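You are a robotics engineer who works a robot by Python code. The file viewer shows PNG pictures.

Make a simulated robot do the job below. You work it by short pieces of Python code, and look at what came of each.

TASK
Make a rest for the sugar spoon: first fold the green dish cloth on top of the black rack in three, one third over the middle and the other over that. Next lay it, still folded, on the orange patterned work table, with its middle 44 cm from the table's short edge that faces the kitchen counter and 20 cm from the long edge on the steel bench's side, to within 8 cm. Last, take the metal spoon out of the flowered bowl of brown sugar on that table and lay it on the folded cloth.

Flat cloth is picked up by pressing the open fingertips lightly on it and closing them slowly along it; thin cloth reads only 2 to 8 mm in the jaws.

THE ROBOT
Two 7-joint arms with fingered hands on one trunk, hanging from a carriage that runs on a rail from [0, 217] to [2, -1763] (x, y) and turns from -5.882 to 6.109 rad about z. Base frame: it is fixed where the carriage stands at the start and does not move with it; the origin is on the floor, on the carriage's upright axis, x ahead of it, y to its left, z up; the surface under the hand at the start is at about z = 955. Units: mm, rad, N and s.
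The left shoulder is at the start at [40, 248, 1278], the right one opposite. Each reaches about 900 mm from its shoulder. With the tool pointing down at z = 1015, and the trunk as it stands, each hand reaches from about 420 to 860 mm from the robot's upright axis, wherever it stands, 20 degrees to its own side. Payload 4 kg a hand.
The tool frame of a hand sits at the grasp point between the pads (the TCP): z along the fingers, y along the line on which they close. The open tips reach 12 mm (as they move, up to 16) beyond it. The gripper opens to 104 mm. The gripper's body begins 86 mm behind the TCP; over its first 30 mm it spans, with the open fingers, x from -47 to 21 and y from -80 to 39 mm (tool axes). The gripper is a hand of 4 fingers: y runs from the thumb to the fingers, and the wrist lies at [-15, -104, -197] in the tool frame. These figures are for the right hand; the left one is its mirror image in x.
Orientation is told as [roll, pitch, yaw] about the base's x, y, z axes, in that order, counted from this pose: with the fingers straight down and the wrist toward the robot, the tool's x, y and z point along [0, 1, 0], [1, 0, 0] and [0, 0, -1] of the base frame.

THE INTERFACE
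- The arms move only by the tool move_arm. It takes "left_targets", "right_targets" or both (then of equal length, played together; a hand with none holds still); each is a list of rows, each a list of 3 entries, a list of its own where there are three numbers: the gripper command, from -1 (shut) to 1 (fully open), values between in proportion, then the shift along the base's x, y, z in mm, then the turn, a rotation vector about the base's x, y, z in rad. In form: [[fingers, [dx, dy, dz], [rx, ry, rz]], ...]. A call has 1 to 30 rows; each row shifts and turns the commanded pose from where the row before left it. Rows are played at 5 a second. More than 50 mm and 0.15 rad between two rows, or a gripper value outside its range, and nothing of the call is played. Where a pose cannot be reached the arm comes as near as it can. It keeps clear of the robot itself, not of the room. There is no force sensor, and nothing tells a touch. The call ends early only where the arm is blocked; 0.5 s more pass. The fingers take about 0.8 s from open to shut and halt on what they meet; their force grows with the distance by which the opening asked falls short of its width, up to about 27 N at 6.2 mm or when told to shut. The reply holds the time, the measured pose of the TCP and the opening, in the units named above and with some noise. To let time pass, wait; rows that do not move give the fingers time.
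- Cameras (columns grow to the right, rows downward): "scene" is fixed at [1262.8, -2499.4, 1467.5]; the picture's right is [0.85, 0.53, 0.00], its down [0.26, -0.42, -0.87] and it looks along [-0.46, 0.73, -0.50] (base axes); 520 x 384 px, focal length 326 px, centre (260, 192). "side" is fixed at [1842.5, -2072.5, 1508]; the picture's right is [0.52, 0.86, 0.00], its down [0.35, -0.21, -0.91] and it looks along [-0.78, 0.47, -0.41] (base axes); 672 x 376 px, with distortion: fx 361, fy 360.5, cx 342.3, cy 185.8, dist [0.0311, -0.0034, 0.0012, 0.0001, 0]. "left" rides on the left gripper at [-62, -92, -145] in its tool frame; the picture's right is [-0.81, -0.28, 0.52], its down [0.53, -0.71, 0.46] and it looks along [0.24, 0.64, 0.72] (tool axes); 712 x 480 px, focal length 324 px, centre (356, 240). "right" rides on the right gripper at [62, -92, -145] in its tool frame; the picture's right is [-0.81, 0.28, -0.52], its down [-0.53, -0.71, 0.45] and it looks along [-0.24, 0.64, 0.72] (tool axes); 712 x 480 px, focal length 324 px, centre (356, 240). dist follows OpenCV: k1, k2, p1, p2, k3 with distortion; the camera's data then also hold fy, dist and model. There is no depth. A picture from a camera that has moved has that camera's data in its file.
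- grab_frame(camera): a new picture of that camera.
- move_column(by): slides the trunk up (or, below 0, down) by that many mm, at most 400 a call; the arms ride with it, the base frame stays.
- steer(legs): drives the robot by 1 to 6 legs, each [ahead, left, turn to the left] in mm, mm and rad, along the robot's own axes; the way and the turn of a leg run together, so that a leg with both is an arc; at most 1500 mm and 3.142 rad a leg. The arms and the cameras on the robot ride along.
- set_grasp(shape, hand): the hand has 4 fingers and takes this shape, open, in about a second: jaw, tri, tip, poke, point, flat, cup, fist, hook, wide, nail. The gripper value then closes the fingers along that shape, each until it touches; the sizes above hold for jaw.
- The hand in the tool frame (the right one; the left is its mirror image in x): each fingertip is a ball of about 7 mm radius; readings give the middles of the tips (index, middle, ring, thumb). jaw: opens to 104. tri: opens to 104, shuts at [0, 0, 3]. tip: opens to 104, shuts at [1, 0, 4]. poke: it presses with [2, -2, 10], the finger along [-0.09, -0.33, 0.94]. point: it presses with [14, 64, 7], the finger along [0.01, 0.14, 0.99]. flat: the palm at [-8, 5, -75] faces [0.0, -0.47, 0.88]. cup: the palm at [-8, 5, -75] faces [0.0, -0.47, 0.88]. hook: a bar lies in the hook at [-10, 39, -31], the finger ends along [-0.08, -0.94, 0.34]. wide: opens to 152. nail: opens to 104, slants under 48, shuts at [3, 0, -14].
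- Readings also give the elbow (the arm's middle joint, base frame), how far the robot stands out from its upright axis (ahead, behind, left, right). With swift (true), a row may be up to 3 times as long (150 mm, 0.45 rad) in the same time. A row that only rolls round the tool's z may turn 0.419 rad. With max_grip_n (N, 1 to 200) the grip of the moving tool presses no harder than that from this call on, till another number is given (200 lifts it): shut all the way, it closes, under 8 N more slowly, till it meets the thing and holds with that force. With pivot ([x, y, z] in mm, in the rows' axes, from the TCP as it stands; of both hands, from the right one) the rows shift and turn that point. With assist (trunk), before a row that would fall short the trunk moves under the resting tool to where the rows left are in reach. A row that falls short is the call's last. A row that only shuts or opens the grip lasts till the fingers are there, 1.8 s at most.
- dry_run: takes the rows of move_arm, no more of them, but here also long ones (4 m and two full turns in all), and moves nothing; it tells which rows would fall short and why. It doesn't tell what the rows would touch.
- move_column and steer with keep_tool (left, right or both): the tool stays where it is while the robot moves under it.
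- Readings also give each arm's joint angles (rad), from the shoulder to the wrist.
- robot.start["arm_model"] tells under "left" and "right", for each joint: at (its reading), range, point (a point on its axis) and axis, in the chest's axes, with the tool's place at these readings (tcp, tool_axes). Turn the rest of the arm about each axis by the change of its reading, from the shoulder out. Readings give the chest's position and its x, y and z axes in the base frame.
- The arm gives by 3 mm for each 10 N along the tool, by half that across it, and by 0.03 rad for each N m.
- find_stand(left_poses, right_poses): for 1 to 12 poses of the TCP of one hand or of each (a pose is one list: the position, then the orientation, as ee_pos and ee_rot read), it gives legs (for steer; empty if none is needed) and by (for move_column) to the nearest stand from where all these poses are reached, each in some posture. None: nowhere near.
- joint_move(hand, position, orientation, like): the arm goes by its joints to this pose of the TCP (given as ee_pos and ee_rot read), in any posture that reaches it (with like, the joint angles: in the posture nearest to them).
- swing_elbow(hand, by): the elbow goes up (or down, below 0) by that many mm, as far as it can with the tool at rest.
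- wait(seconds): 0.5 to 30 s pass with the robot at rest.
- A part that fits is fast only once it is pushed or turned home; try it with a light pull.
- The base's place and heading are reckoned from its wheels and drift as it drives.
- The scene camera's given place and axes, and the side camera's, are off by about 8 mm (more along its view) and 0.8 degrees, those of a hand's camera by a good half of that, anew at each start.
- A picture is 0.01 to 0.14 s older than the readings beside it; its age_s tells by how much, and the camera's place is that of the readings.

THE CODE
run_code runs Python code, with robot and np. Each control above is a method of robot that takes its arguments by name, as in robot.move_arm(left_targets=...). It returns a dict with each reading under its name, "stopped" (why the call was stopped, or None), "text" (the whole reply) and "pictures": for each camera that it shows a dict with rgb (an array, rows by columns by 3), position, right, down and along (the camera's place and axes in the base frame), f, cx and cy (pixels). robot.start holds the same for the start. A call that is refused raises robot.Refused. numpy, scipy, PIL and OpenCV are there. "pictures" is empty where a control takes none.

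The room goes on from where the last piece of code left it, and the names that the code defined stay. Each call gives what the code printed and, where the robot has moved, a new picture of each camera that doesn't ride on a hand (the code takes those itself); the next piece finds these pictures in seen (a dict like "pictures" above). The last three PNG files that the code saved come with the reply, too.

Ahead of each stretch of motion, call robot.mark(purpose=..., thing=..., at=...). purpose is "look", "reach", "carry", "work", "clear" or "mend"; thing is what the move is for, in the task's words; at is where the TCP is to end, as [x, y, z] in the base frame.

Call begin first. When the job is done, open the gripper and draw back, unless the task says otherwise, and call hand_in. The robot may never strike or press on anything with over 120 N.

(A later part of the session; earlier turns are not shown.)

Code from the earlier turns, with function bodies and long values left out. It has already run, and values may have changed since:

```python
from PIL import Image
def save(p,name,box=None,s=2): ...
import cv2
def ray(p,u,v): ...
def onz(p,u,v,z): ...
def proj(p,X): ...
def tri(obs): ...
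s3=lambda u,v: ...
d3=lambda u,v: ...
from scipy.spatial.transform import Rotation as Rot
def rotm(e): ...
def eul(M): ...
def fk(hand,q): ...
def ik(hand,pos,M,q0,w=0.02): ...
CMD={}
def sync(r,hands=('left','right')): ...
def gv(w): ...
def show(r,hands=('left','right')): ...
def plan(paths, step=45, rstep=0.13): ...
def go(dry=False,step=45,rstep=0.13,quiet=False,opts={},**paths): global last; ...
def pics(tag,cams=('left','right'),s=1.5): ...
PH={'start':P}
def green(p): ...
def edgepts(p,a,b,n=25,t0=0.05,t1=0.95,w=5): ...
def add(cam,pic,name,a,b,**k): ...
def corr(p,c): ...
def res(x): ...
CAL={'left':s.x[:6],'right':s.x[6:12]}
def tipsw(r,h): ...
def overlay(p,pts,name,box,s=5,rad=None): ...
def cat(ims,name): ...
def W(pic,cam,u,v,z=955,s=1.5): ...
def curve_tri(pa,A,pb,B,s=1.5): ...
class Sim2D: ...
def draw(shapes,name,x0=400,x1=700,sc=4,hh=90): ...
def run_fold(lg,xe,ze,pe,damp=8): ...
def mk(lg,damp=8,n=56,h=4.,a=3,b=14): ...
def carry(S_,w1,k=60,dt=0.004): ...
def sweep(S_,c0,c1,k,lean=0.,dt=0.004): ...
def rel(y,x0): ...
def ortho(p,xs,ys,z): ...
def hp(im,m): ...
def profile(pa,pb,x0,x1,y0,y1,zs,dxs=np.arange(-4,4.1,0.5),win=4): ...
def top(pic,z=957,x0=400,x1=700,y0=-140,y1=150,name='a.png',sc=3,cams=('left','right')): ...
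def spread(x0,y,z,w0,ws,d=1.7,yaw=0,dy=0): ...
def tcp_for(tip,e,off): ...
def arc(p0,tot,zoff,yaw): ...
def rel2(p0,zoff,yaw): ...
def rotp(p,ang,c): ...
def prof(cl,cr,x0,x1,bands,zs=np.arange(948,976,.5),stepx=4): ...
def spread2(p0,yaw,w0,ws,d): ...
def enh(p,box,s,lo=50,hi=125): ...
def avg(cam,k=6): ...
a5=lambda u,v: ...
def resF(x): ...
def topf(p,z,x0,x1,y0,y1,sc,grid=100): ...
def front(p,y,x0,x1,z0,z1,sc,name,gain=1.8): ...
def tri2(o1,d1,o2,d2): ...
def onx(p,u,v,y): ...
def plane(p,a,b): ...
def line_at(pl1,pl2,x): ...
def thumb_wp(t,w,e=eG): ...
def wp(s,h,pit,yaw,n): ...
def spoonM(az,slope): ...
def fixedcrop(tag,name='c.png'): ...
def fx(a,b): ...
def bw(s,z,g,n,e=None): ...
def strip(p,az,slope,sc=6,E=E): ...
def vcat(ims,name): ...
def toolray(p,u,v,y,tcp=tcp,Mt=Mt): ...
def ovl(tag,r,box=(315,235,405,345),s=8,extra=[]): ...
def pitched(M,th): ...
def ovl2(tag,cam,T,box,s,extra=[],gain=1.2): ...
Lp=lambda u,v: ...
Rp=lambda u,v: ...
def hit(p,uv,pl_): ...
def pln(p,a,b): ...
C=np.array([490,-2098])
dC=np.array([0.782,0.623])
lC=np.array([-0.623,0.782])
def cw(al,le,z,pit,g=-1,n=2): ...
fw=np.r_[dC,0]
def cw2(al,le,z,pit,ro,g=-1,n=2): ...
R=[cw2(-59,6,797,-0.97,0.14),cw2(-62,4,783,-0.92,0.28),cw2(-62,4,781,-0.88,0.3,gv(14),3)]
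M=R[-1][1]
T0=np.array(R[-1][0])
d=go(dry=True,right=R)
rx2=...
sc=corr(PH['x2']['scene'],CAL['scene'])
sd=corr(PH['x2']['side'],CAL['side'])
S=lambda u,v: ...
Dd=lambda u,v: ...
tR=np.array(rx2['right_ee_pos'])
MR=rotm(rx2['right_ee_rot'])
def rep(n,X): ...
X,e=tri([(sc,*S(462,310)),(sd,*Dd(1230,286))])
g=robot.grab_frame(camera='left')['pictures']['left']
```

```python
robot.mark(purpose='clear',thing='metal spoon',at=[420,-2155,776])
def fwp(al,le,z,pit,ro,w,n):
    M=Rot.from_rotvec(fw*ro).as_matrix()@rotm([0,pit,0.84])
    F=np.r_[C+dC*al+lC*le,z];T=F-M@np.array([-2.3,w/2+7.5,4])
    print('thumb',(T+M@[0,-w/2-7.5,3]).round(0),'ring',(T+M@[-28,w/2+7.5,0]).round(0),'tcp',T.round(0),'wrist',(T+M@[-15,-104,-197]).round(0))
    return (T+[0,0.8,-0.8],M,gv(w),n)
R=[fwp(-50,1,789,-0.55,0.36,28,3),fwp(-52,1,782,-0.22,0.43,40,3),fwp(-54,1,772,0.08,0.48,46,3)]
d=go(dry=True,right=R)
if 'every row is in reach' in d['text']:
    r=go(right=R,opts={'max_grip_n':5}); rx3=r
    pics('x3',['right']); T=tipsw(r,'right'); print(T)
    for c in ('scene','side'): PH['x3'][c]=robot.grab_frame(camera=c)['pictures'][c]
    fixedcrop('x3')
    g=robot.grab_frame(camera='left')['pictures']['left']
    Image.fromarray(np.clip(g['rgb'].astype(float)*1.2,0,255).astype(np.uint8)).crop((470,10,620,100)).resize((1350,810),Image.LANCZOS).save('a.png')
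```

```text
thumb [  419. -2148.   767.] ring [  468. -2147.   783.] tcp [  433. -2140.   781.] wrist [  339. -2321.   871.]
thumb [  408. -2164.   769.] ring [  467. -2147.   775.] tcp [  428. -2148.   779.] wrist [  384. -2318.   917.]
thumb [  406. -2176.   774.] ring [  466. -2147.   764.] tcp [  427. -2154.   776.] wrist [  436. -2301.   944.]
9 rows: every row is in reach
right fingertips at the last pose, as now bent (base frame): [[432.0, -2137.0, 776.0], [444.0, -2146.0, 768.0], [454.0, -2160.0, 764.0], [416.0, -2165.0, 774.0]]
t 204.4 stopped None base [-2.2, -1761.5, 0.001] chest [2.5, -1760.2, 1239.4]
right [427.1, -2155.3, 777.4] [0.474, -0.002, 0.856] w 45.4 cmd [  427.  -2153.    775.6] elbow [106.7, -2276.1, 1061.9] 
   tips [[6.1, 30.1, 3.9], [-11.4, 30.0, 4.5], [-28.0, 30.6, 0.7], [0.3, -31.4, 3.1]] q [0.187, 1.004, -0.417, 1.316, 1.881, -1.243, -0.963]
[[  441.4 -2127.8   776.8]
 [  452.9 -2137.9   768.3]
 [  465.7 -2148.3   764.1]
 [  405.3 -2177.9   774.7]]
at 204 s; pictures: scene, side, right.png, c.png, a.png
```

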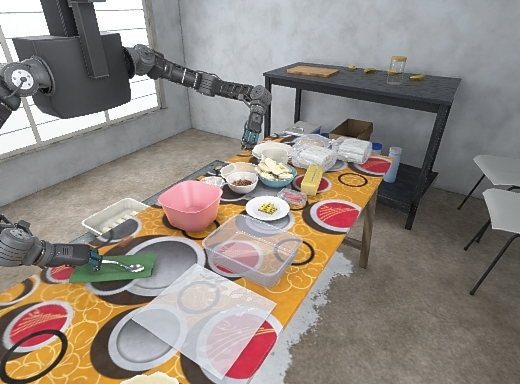

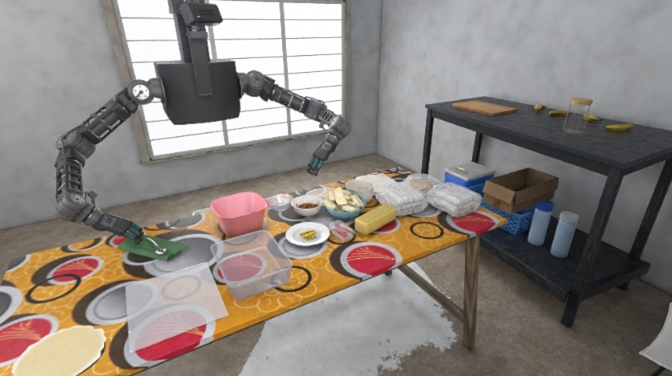

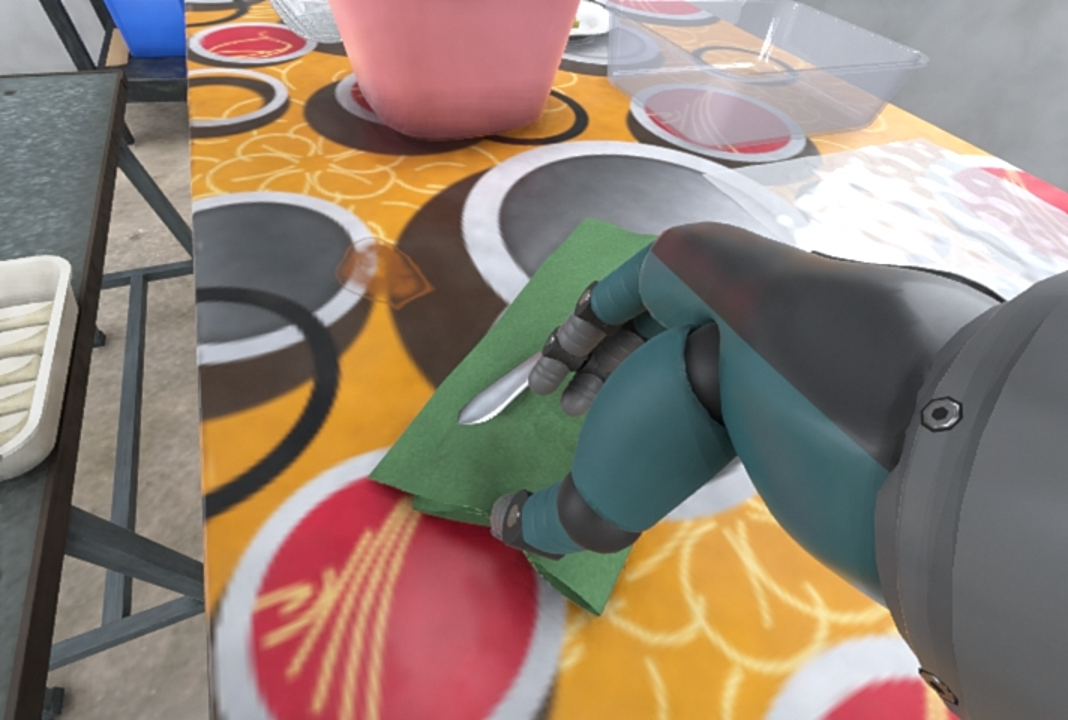

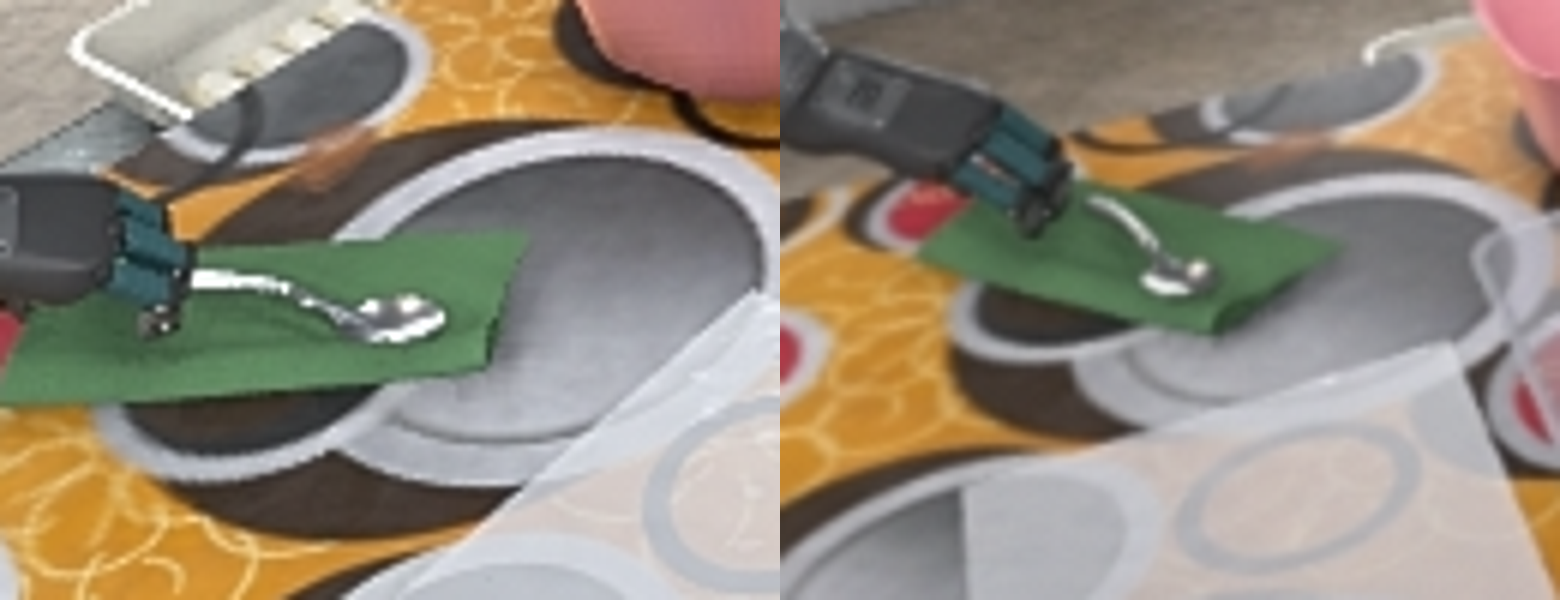

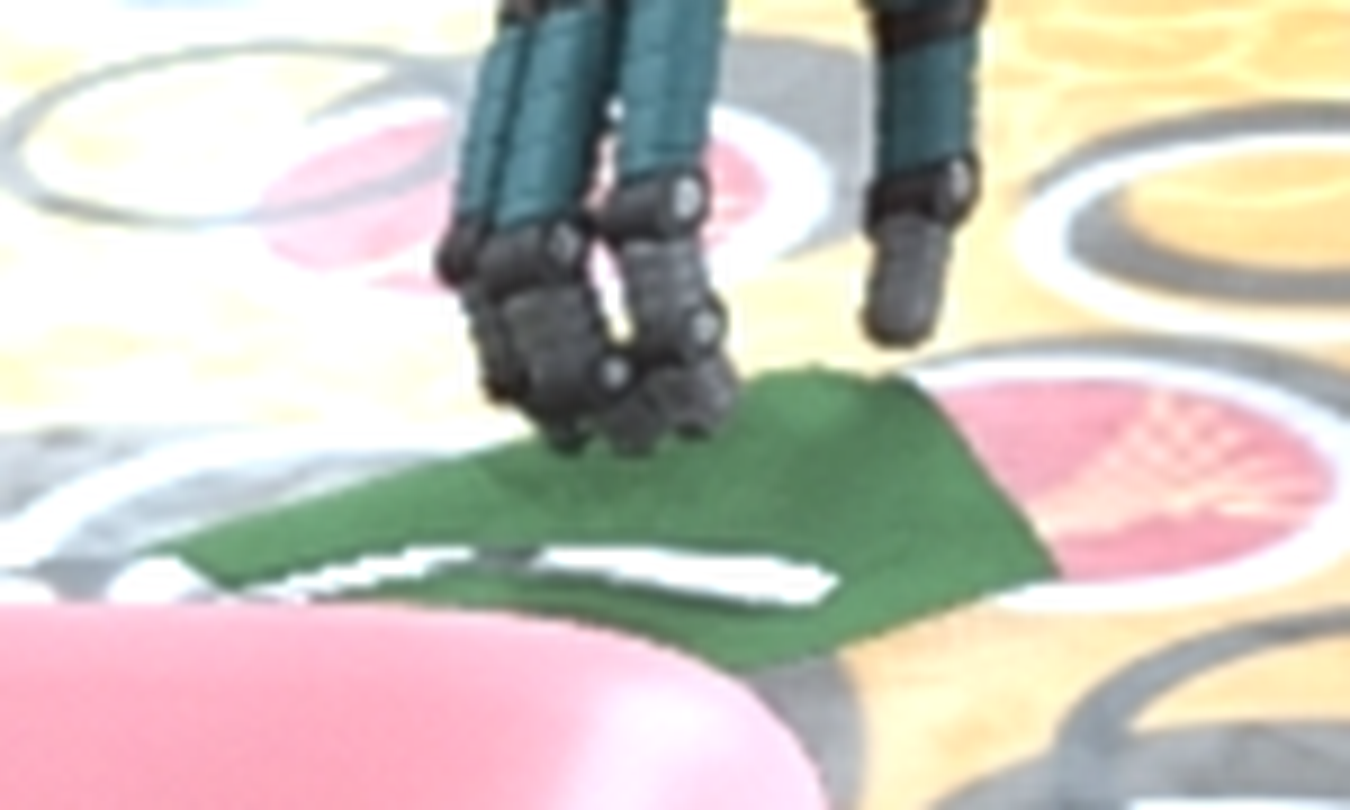

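```python
robot.mark(purpose='clear',thing='metal spoon',at=[440,-2230,950])
p=CMD['right']['p']
R=[(p+[2,-4,30],None,gv(52),2),([440,-2230,950],[0.25,-0.1,0.75],gv(90),5)]
d=go(dry=True,right=R)
if 'every row is in reach' in d['text']:
    r=go(right=R,opts={'max_grip_n':200}); rz=r
    pics('z0')
    for c in ('scene','side'): PH['z0'][c]=robot.grab_frame(camera=c)['pictures'][c]
    sc=corr(PH['z0']['scene'],CAL['scene']); sd=corr(PH['z0']['side'],CAL['side']); pr=corr(PH['z0']['right'],CAL['right'])
    cat([topf(p_,748,320,700,-2280,-1900,1.5,grid=50) for p_ in (sc,sd,pr)],'a.png')
```

```text
7 rows: every row is in reach
right fingertips at the last pose, as now bent (base frame): [[457.0, -2206.0, 952.0], [468.0, -2218.0, 947.0], [481.0, -2230.0, 947.0], [416.0, -2252.0, 945.0]]
t 206.4 stopped None base [-2.2, -1761.5, 0.001] chest [2.1, -1760.5, 1238.8]
right [441.0, -2230.6, 953.9] [0.255, -0.096, 0.749] w 89.6 cmd [  440. -2230.   950.] elbow [49.3, -2328.9, 1181.9] 
   tips [[6.3, 52.2, 3.6], [-11.1, 51.9, 4.4], [-28.1, 52.4, 0.8], [-0.8, -52.7, 3.6]] q [-0.464, 1.393, 0.325, 1.625, 2.147, -1.107, -0.909]
at 206 s; pictures: scene, side, left.png, right.png, a.png
```

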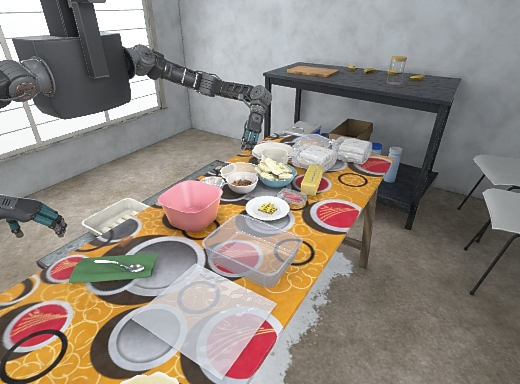

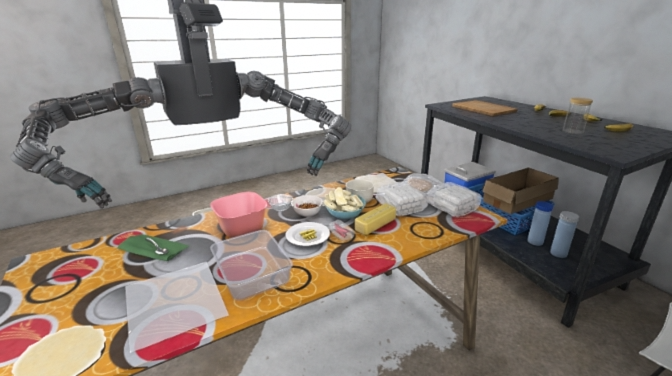

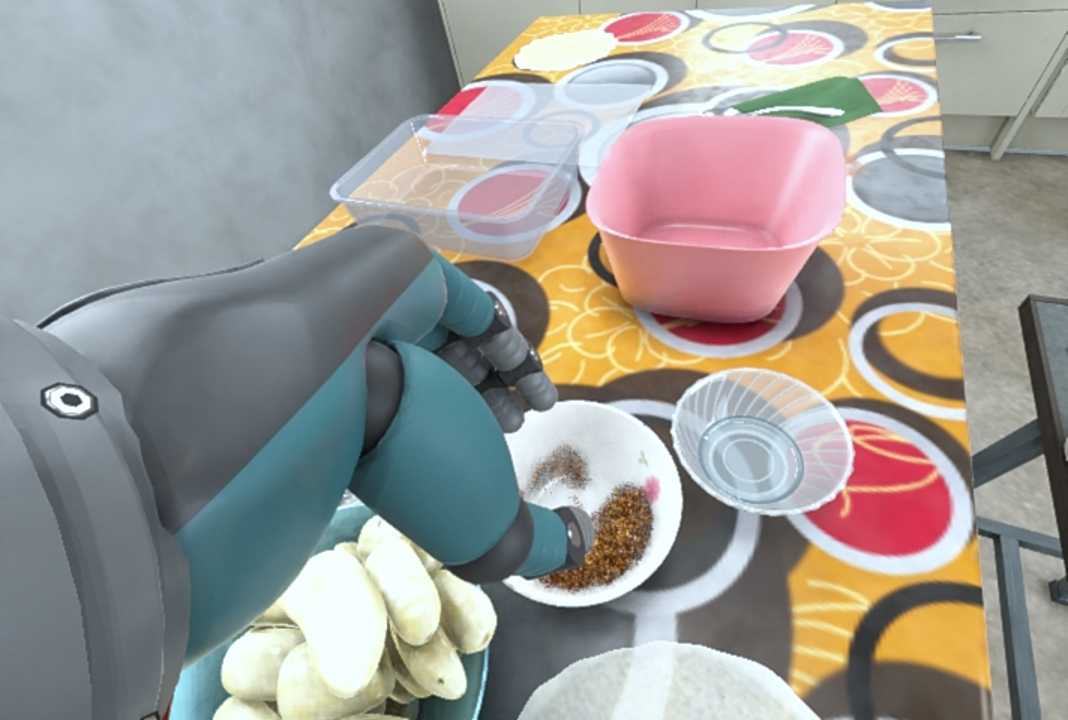

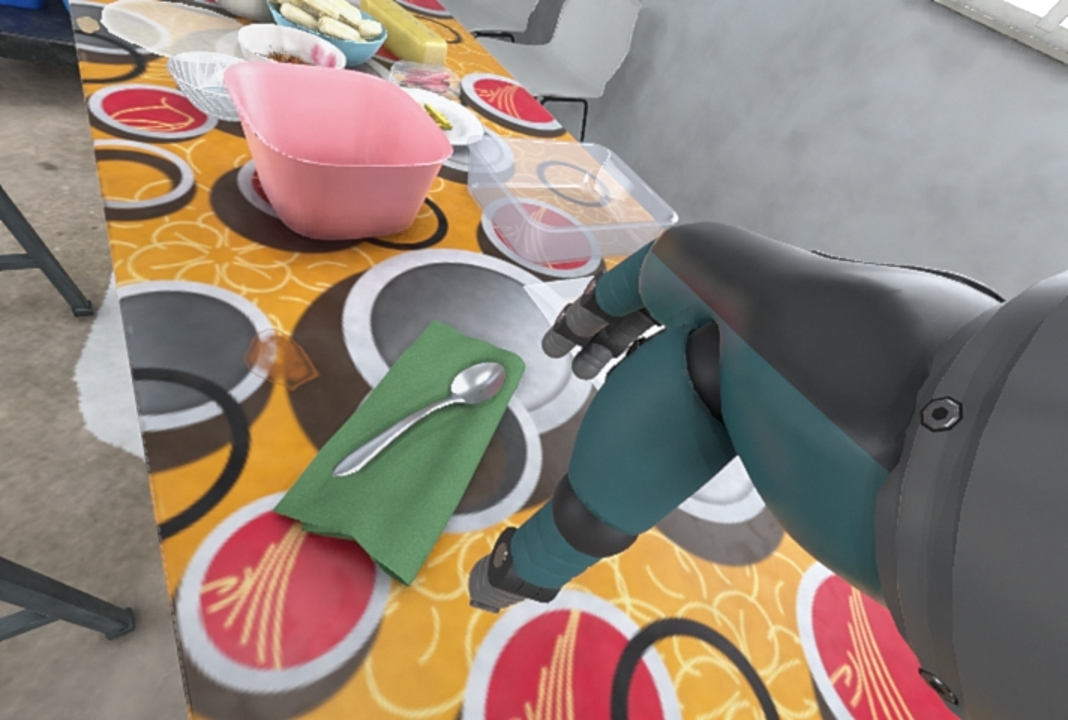

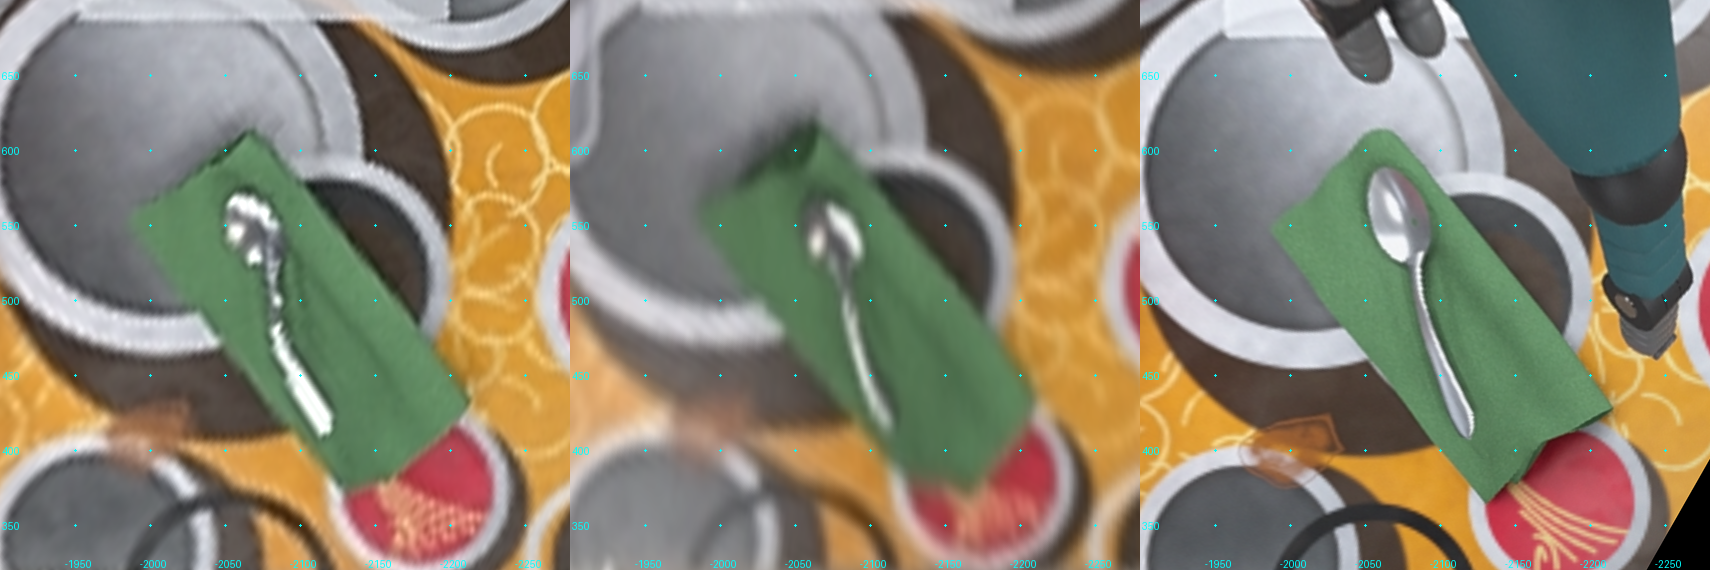

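```python
ims=[]
for c in ('scene','side'):
    a=robot.start['pictures'][c]['rgb'].astype(float);b=PH['z0'][c]['rgb'].astype(float)
    a=cv2.GaussianBlur(a,(0,0),1.0);b=cv2.GaussianBlur(b,(0,0),1.0);b*=np.median(a)/np.median(b)
    dd=np.abs(a-b).max(2);im=(b*0.5).astype(np.uint8);im[dd>28]=[255,0,255]
    ims.append(Image.fromarray(im).resize((int(im.shape[1]*1.5),int(im.shape[0]*1.5))))
cat(ims,'a.png')
pr=corr(PH['z0']['right'],CAL['right'])
cs=np.array([onz(pr,u/1.5,v/1.5,745) for u,v in [(436,321),(524,362),(409,585),(276,510)]]);print(cs,cs.mean(0))
print('from south edge',cs.mean(0)[1]+2529,'from bench-side edge',cs.mean(0)[0]-301)
```

```text
[[  550.  -1985.4   745. ]
 [  616.5 -2060.3   745. ]
 [  429.  -2213.7   745. ]
 [  366.6 -2129.4   745. ]] [  490.5 -2097.2   745. ]
from south edge 431.81773697023254 from bench-side edge 189.50724343566458
at 206 s; pictures: a.png
```

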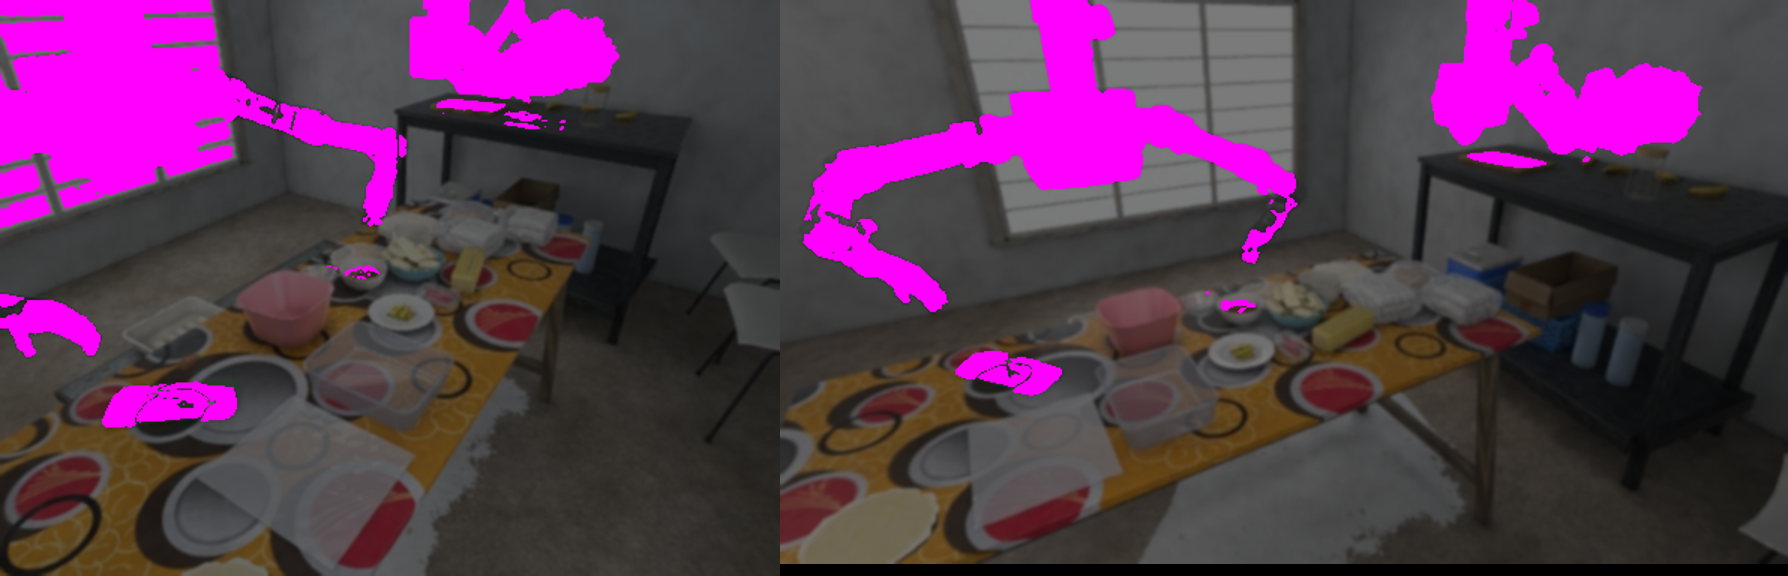

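```python
def pair(c,box,s): return [Image.fromarray(x).crop(box).resize(((box[2]-box[0])*s,(box[3]-box[1])*s),Image.BICUBIC) for x in (robot.start['pictures'][c]['rgb'],PH['z0'][c]['rgb'])]
cat(pair('scene',(270,50,440,100),5),'a.png'); cat(pair('scene',(195,155,275,210),10),'b.png')
cat([topf(corr(PH[t]['left'],CAL['left']),742,300,700,-1720,-1380,2,grid=50) for t in ('t0','z0')],'c.png')
```

```text
at 206 s; pictures: a.png, b.png, c.png
```

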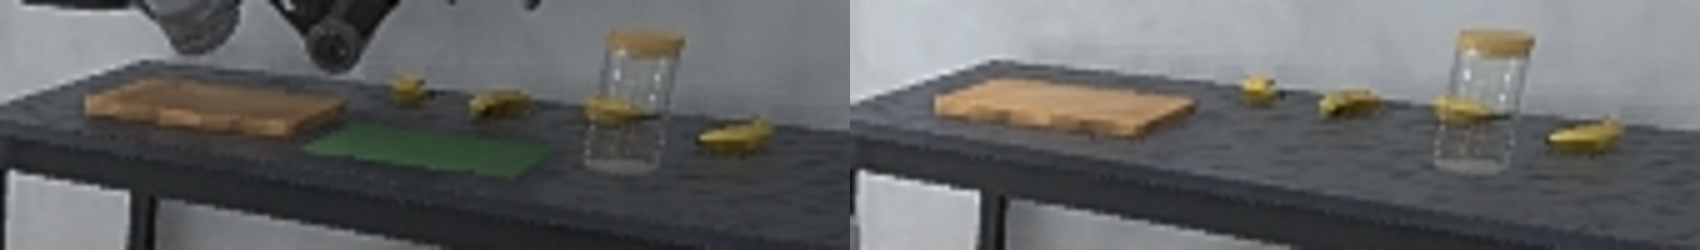

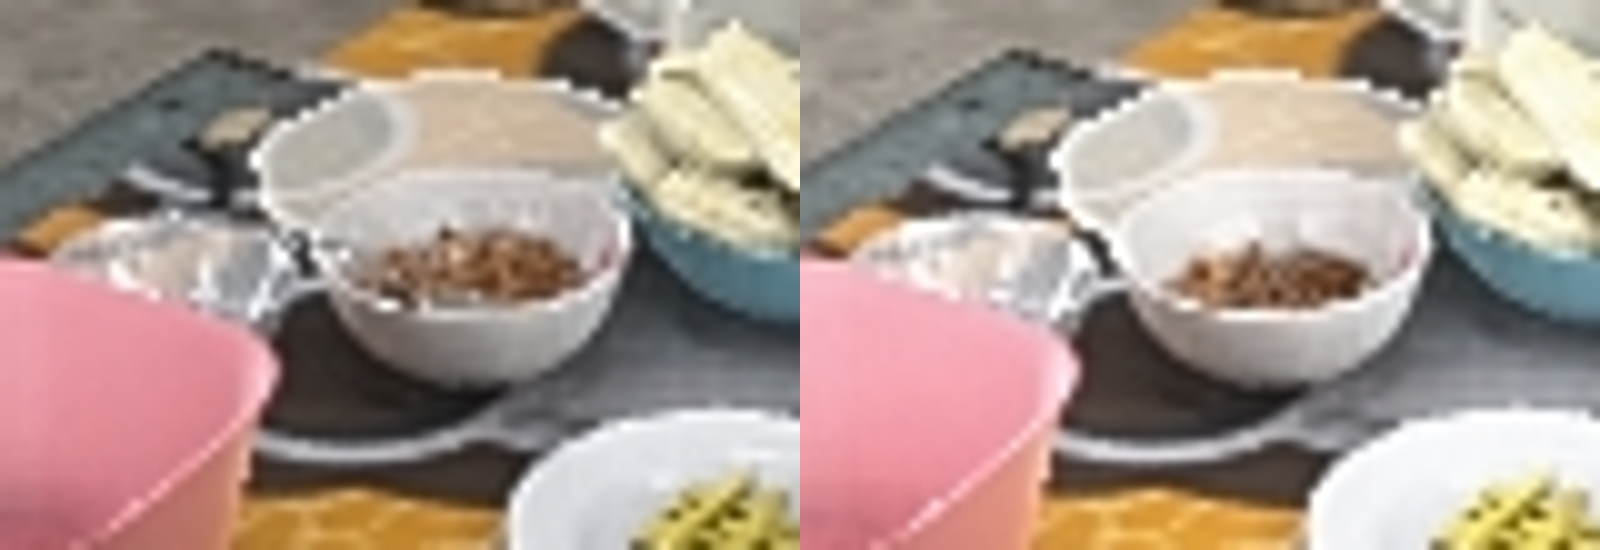

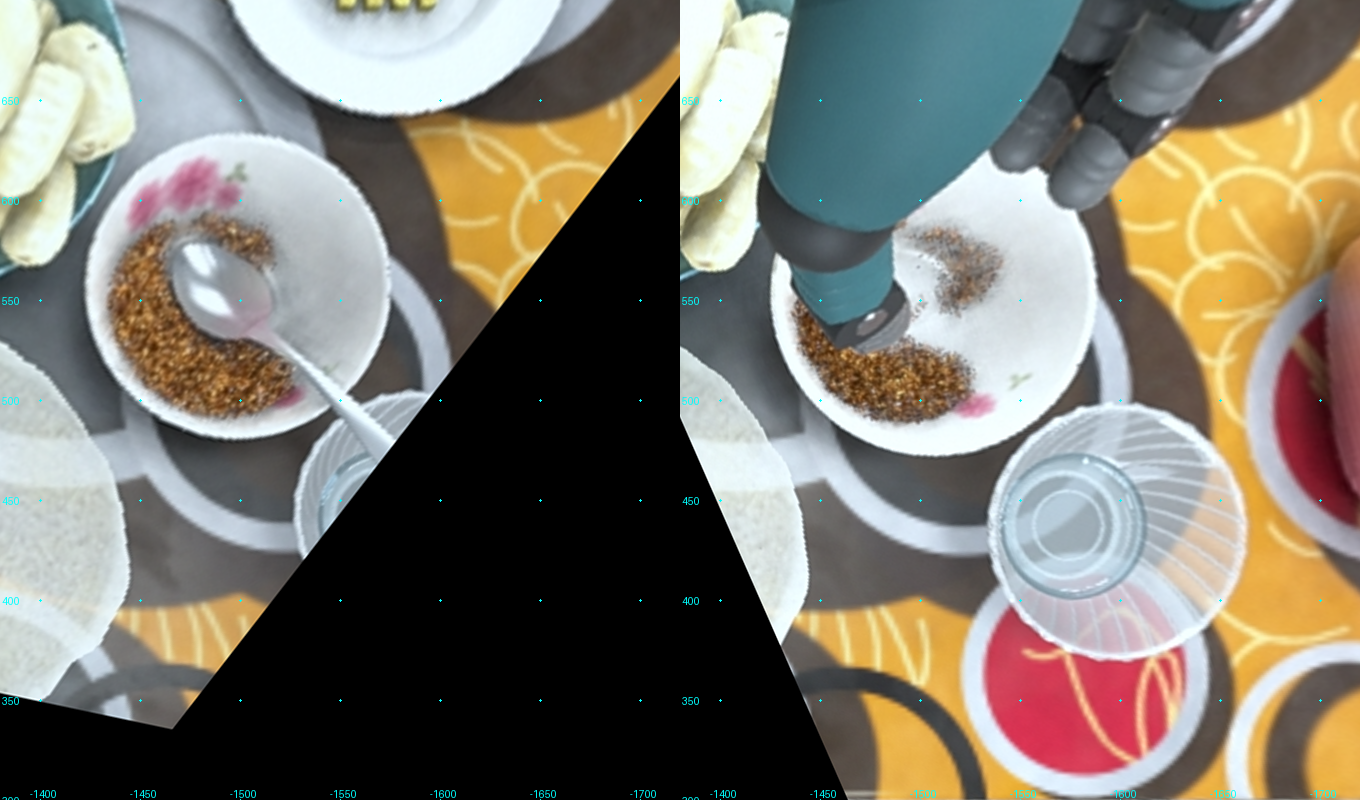

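Request:
hand_in()

```text
Handed in.
```

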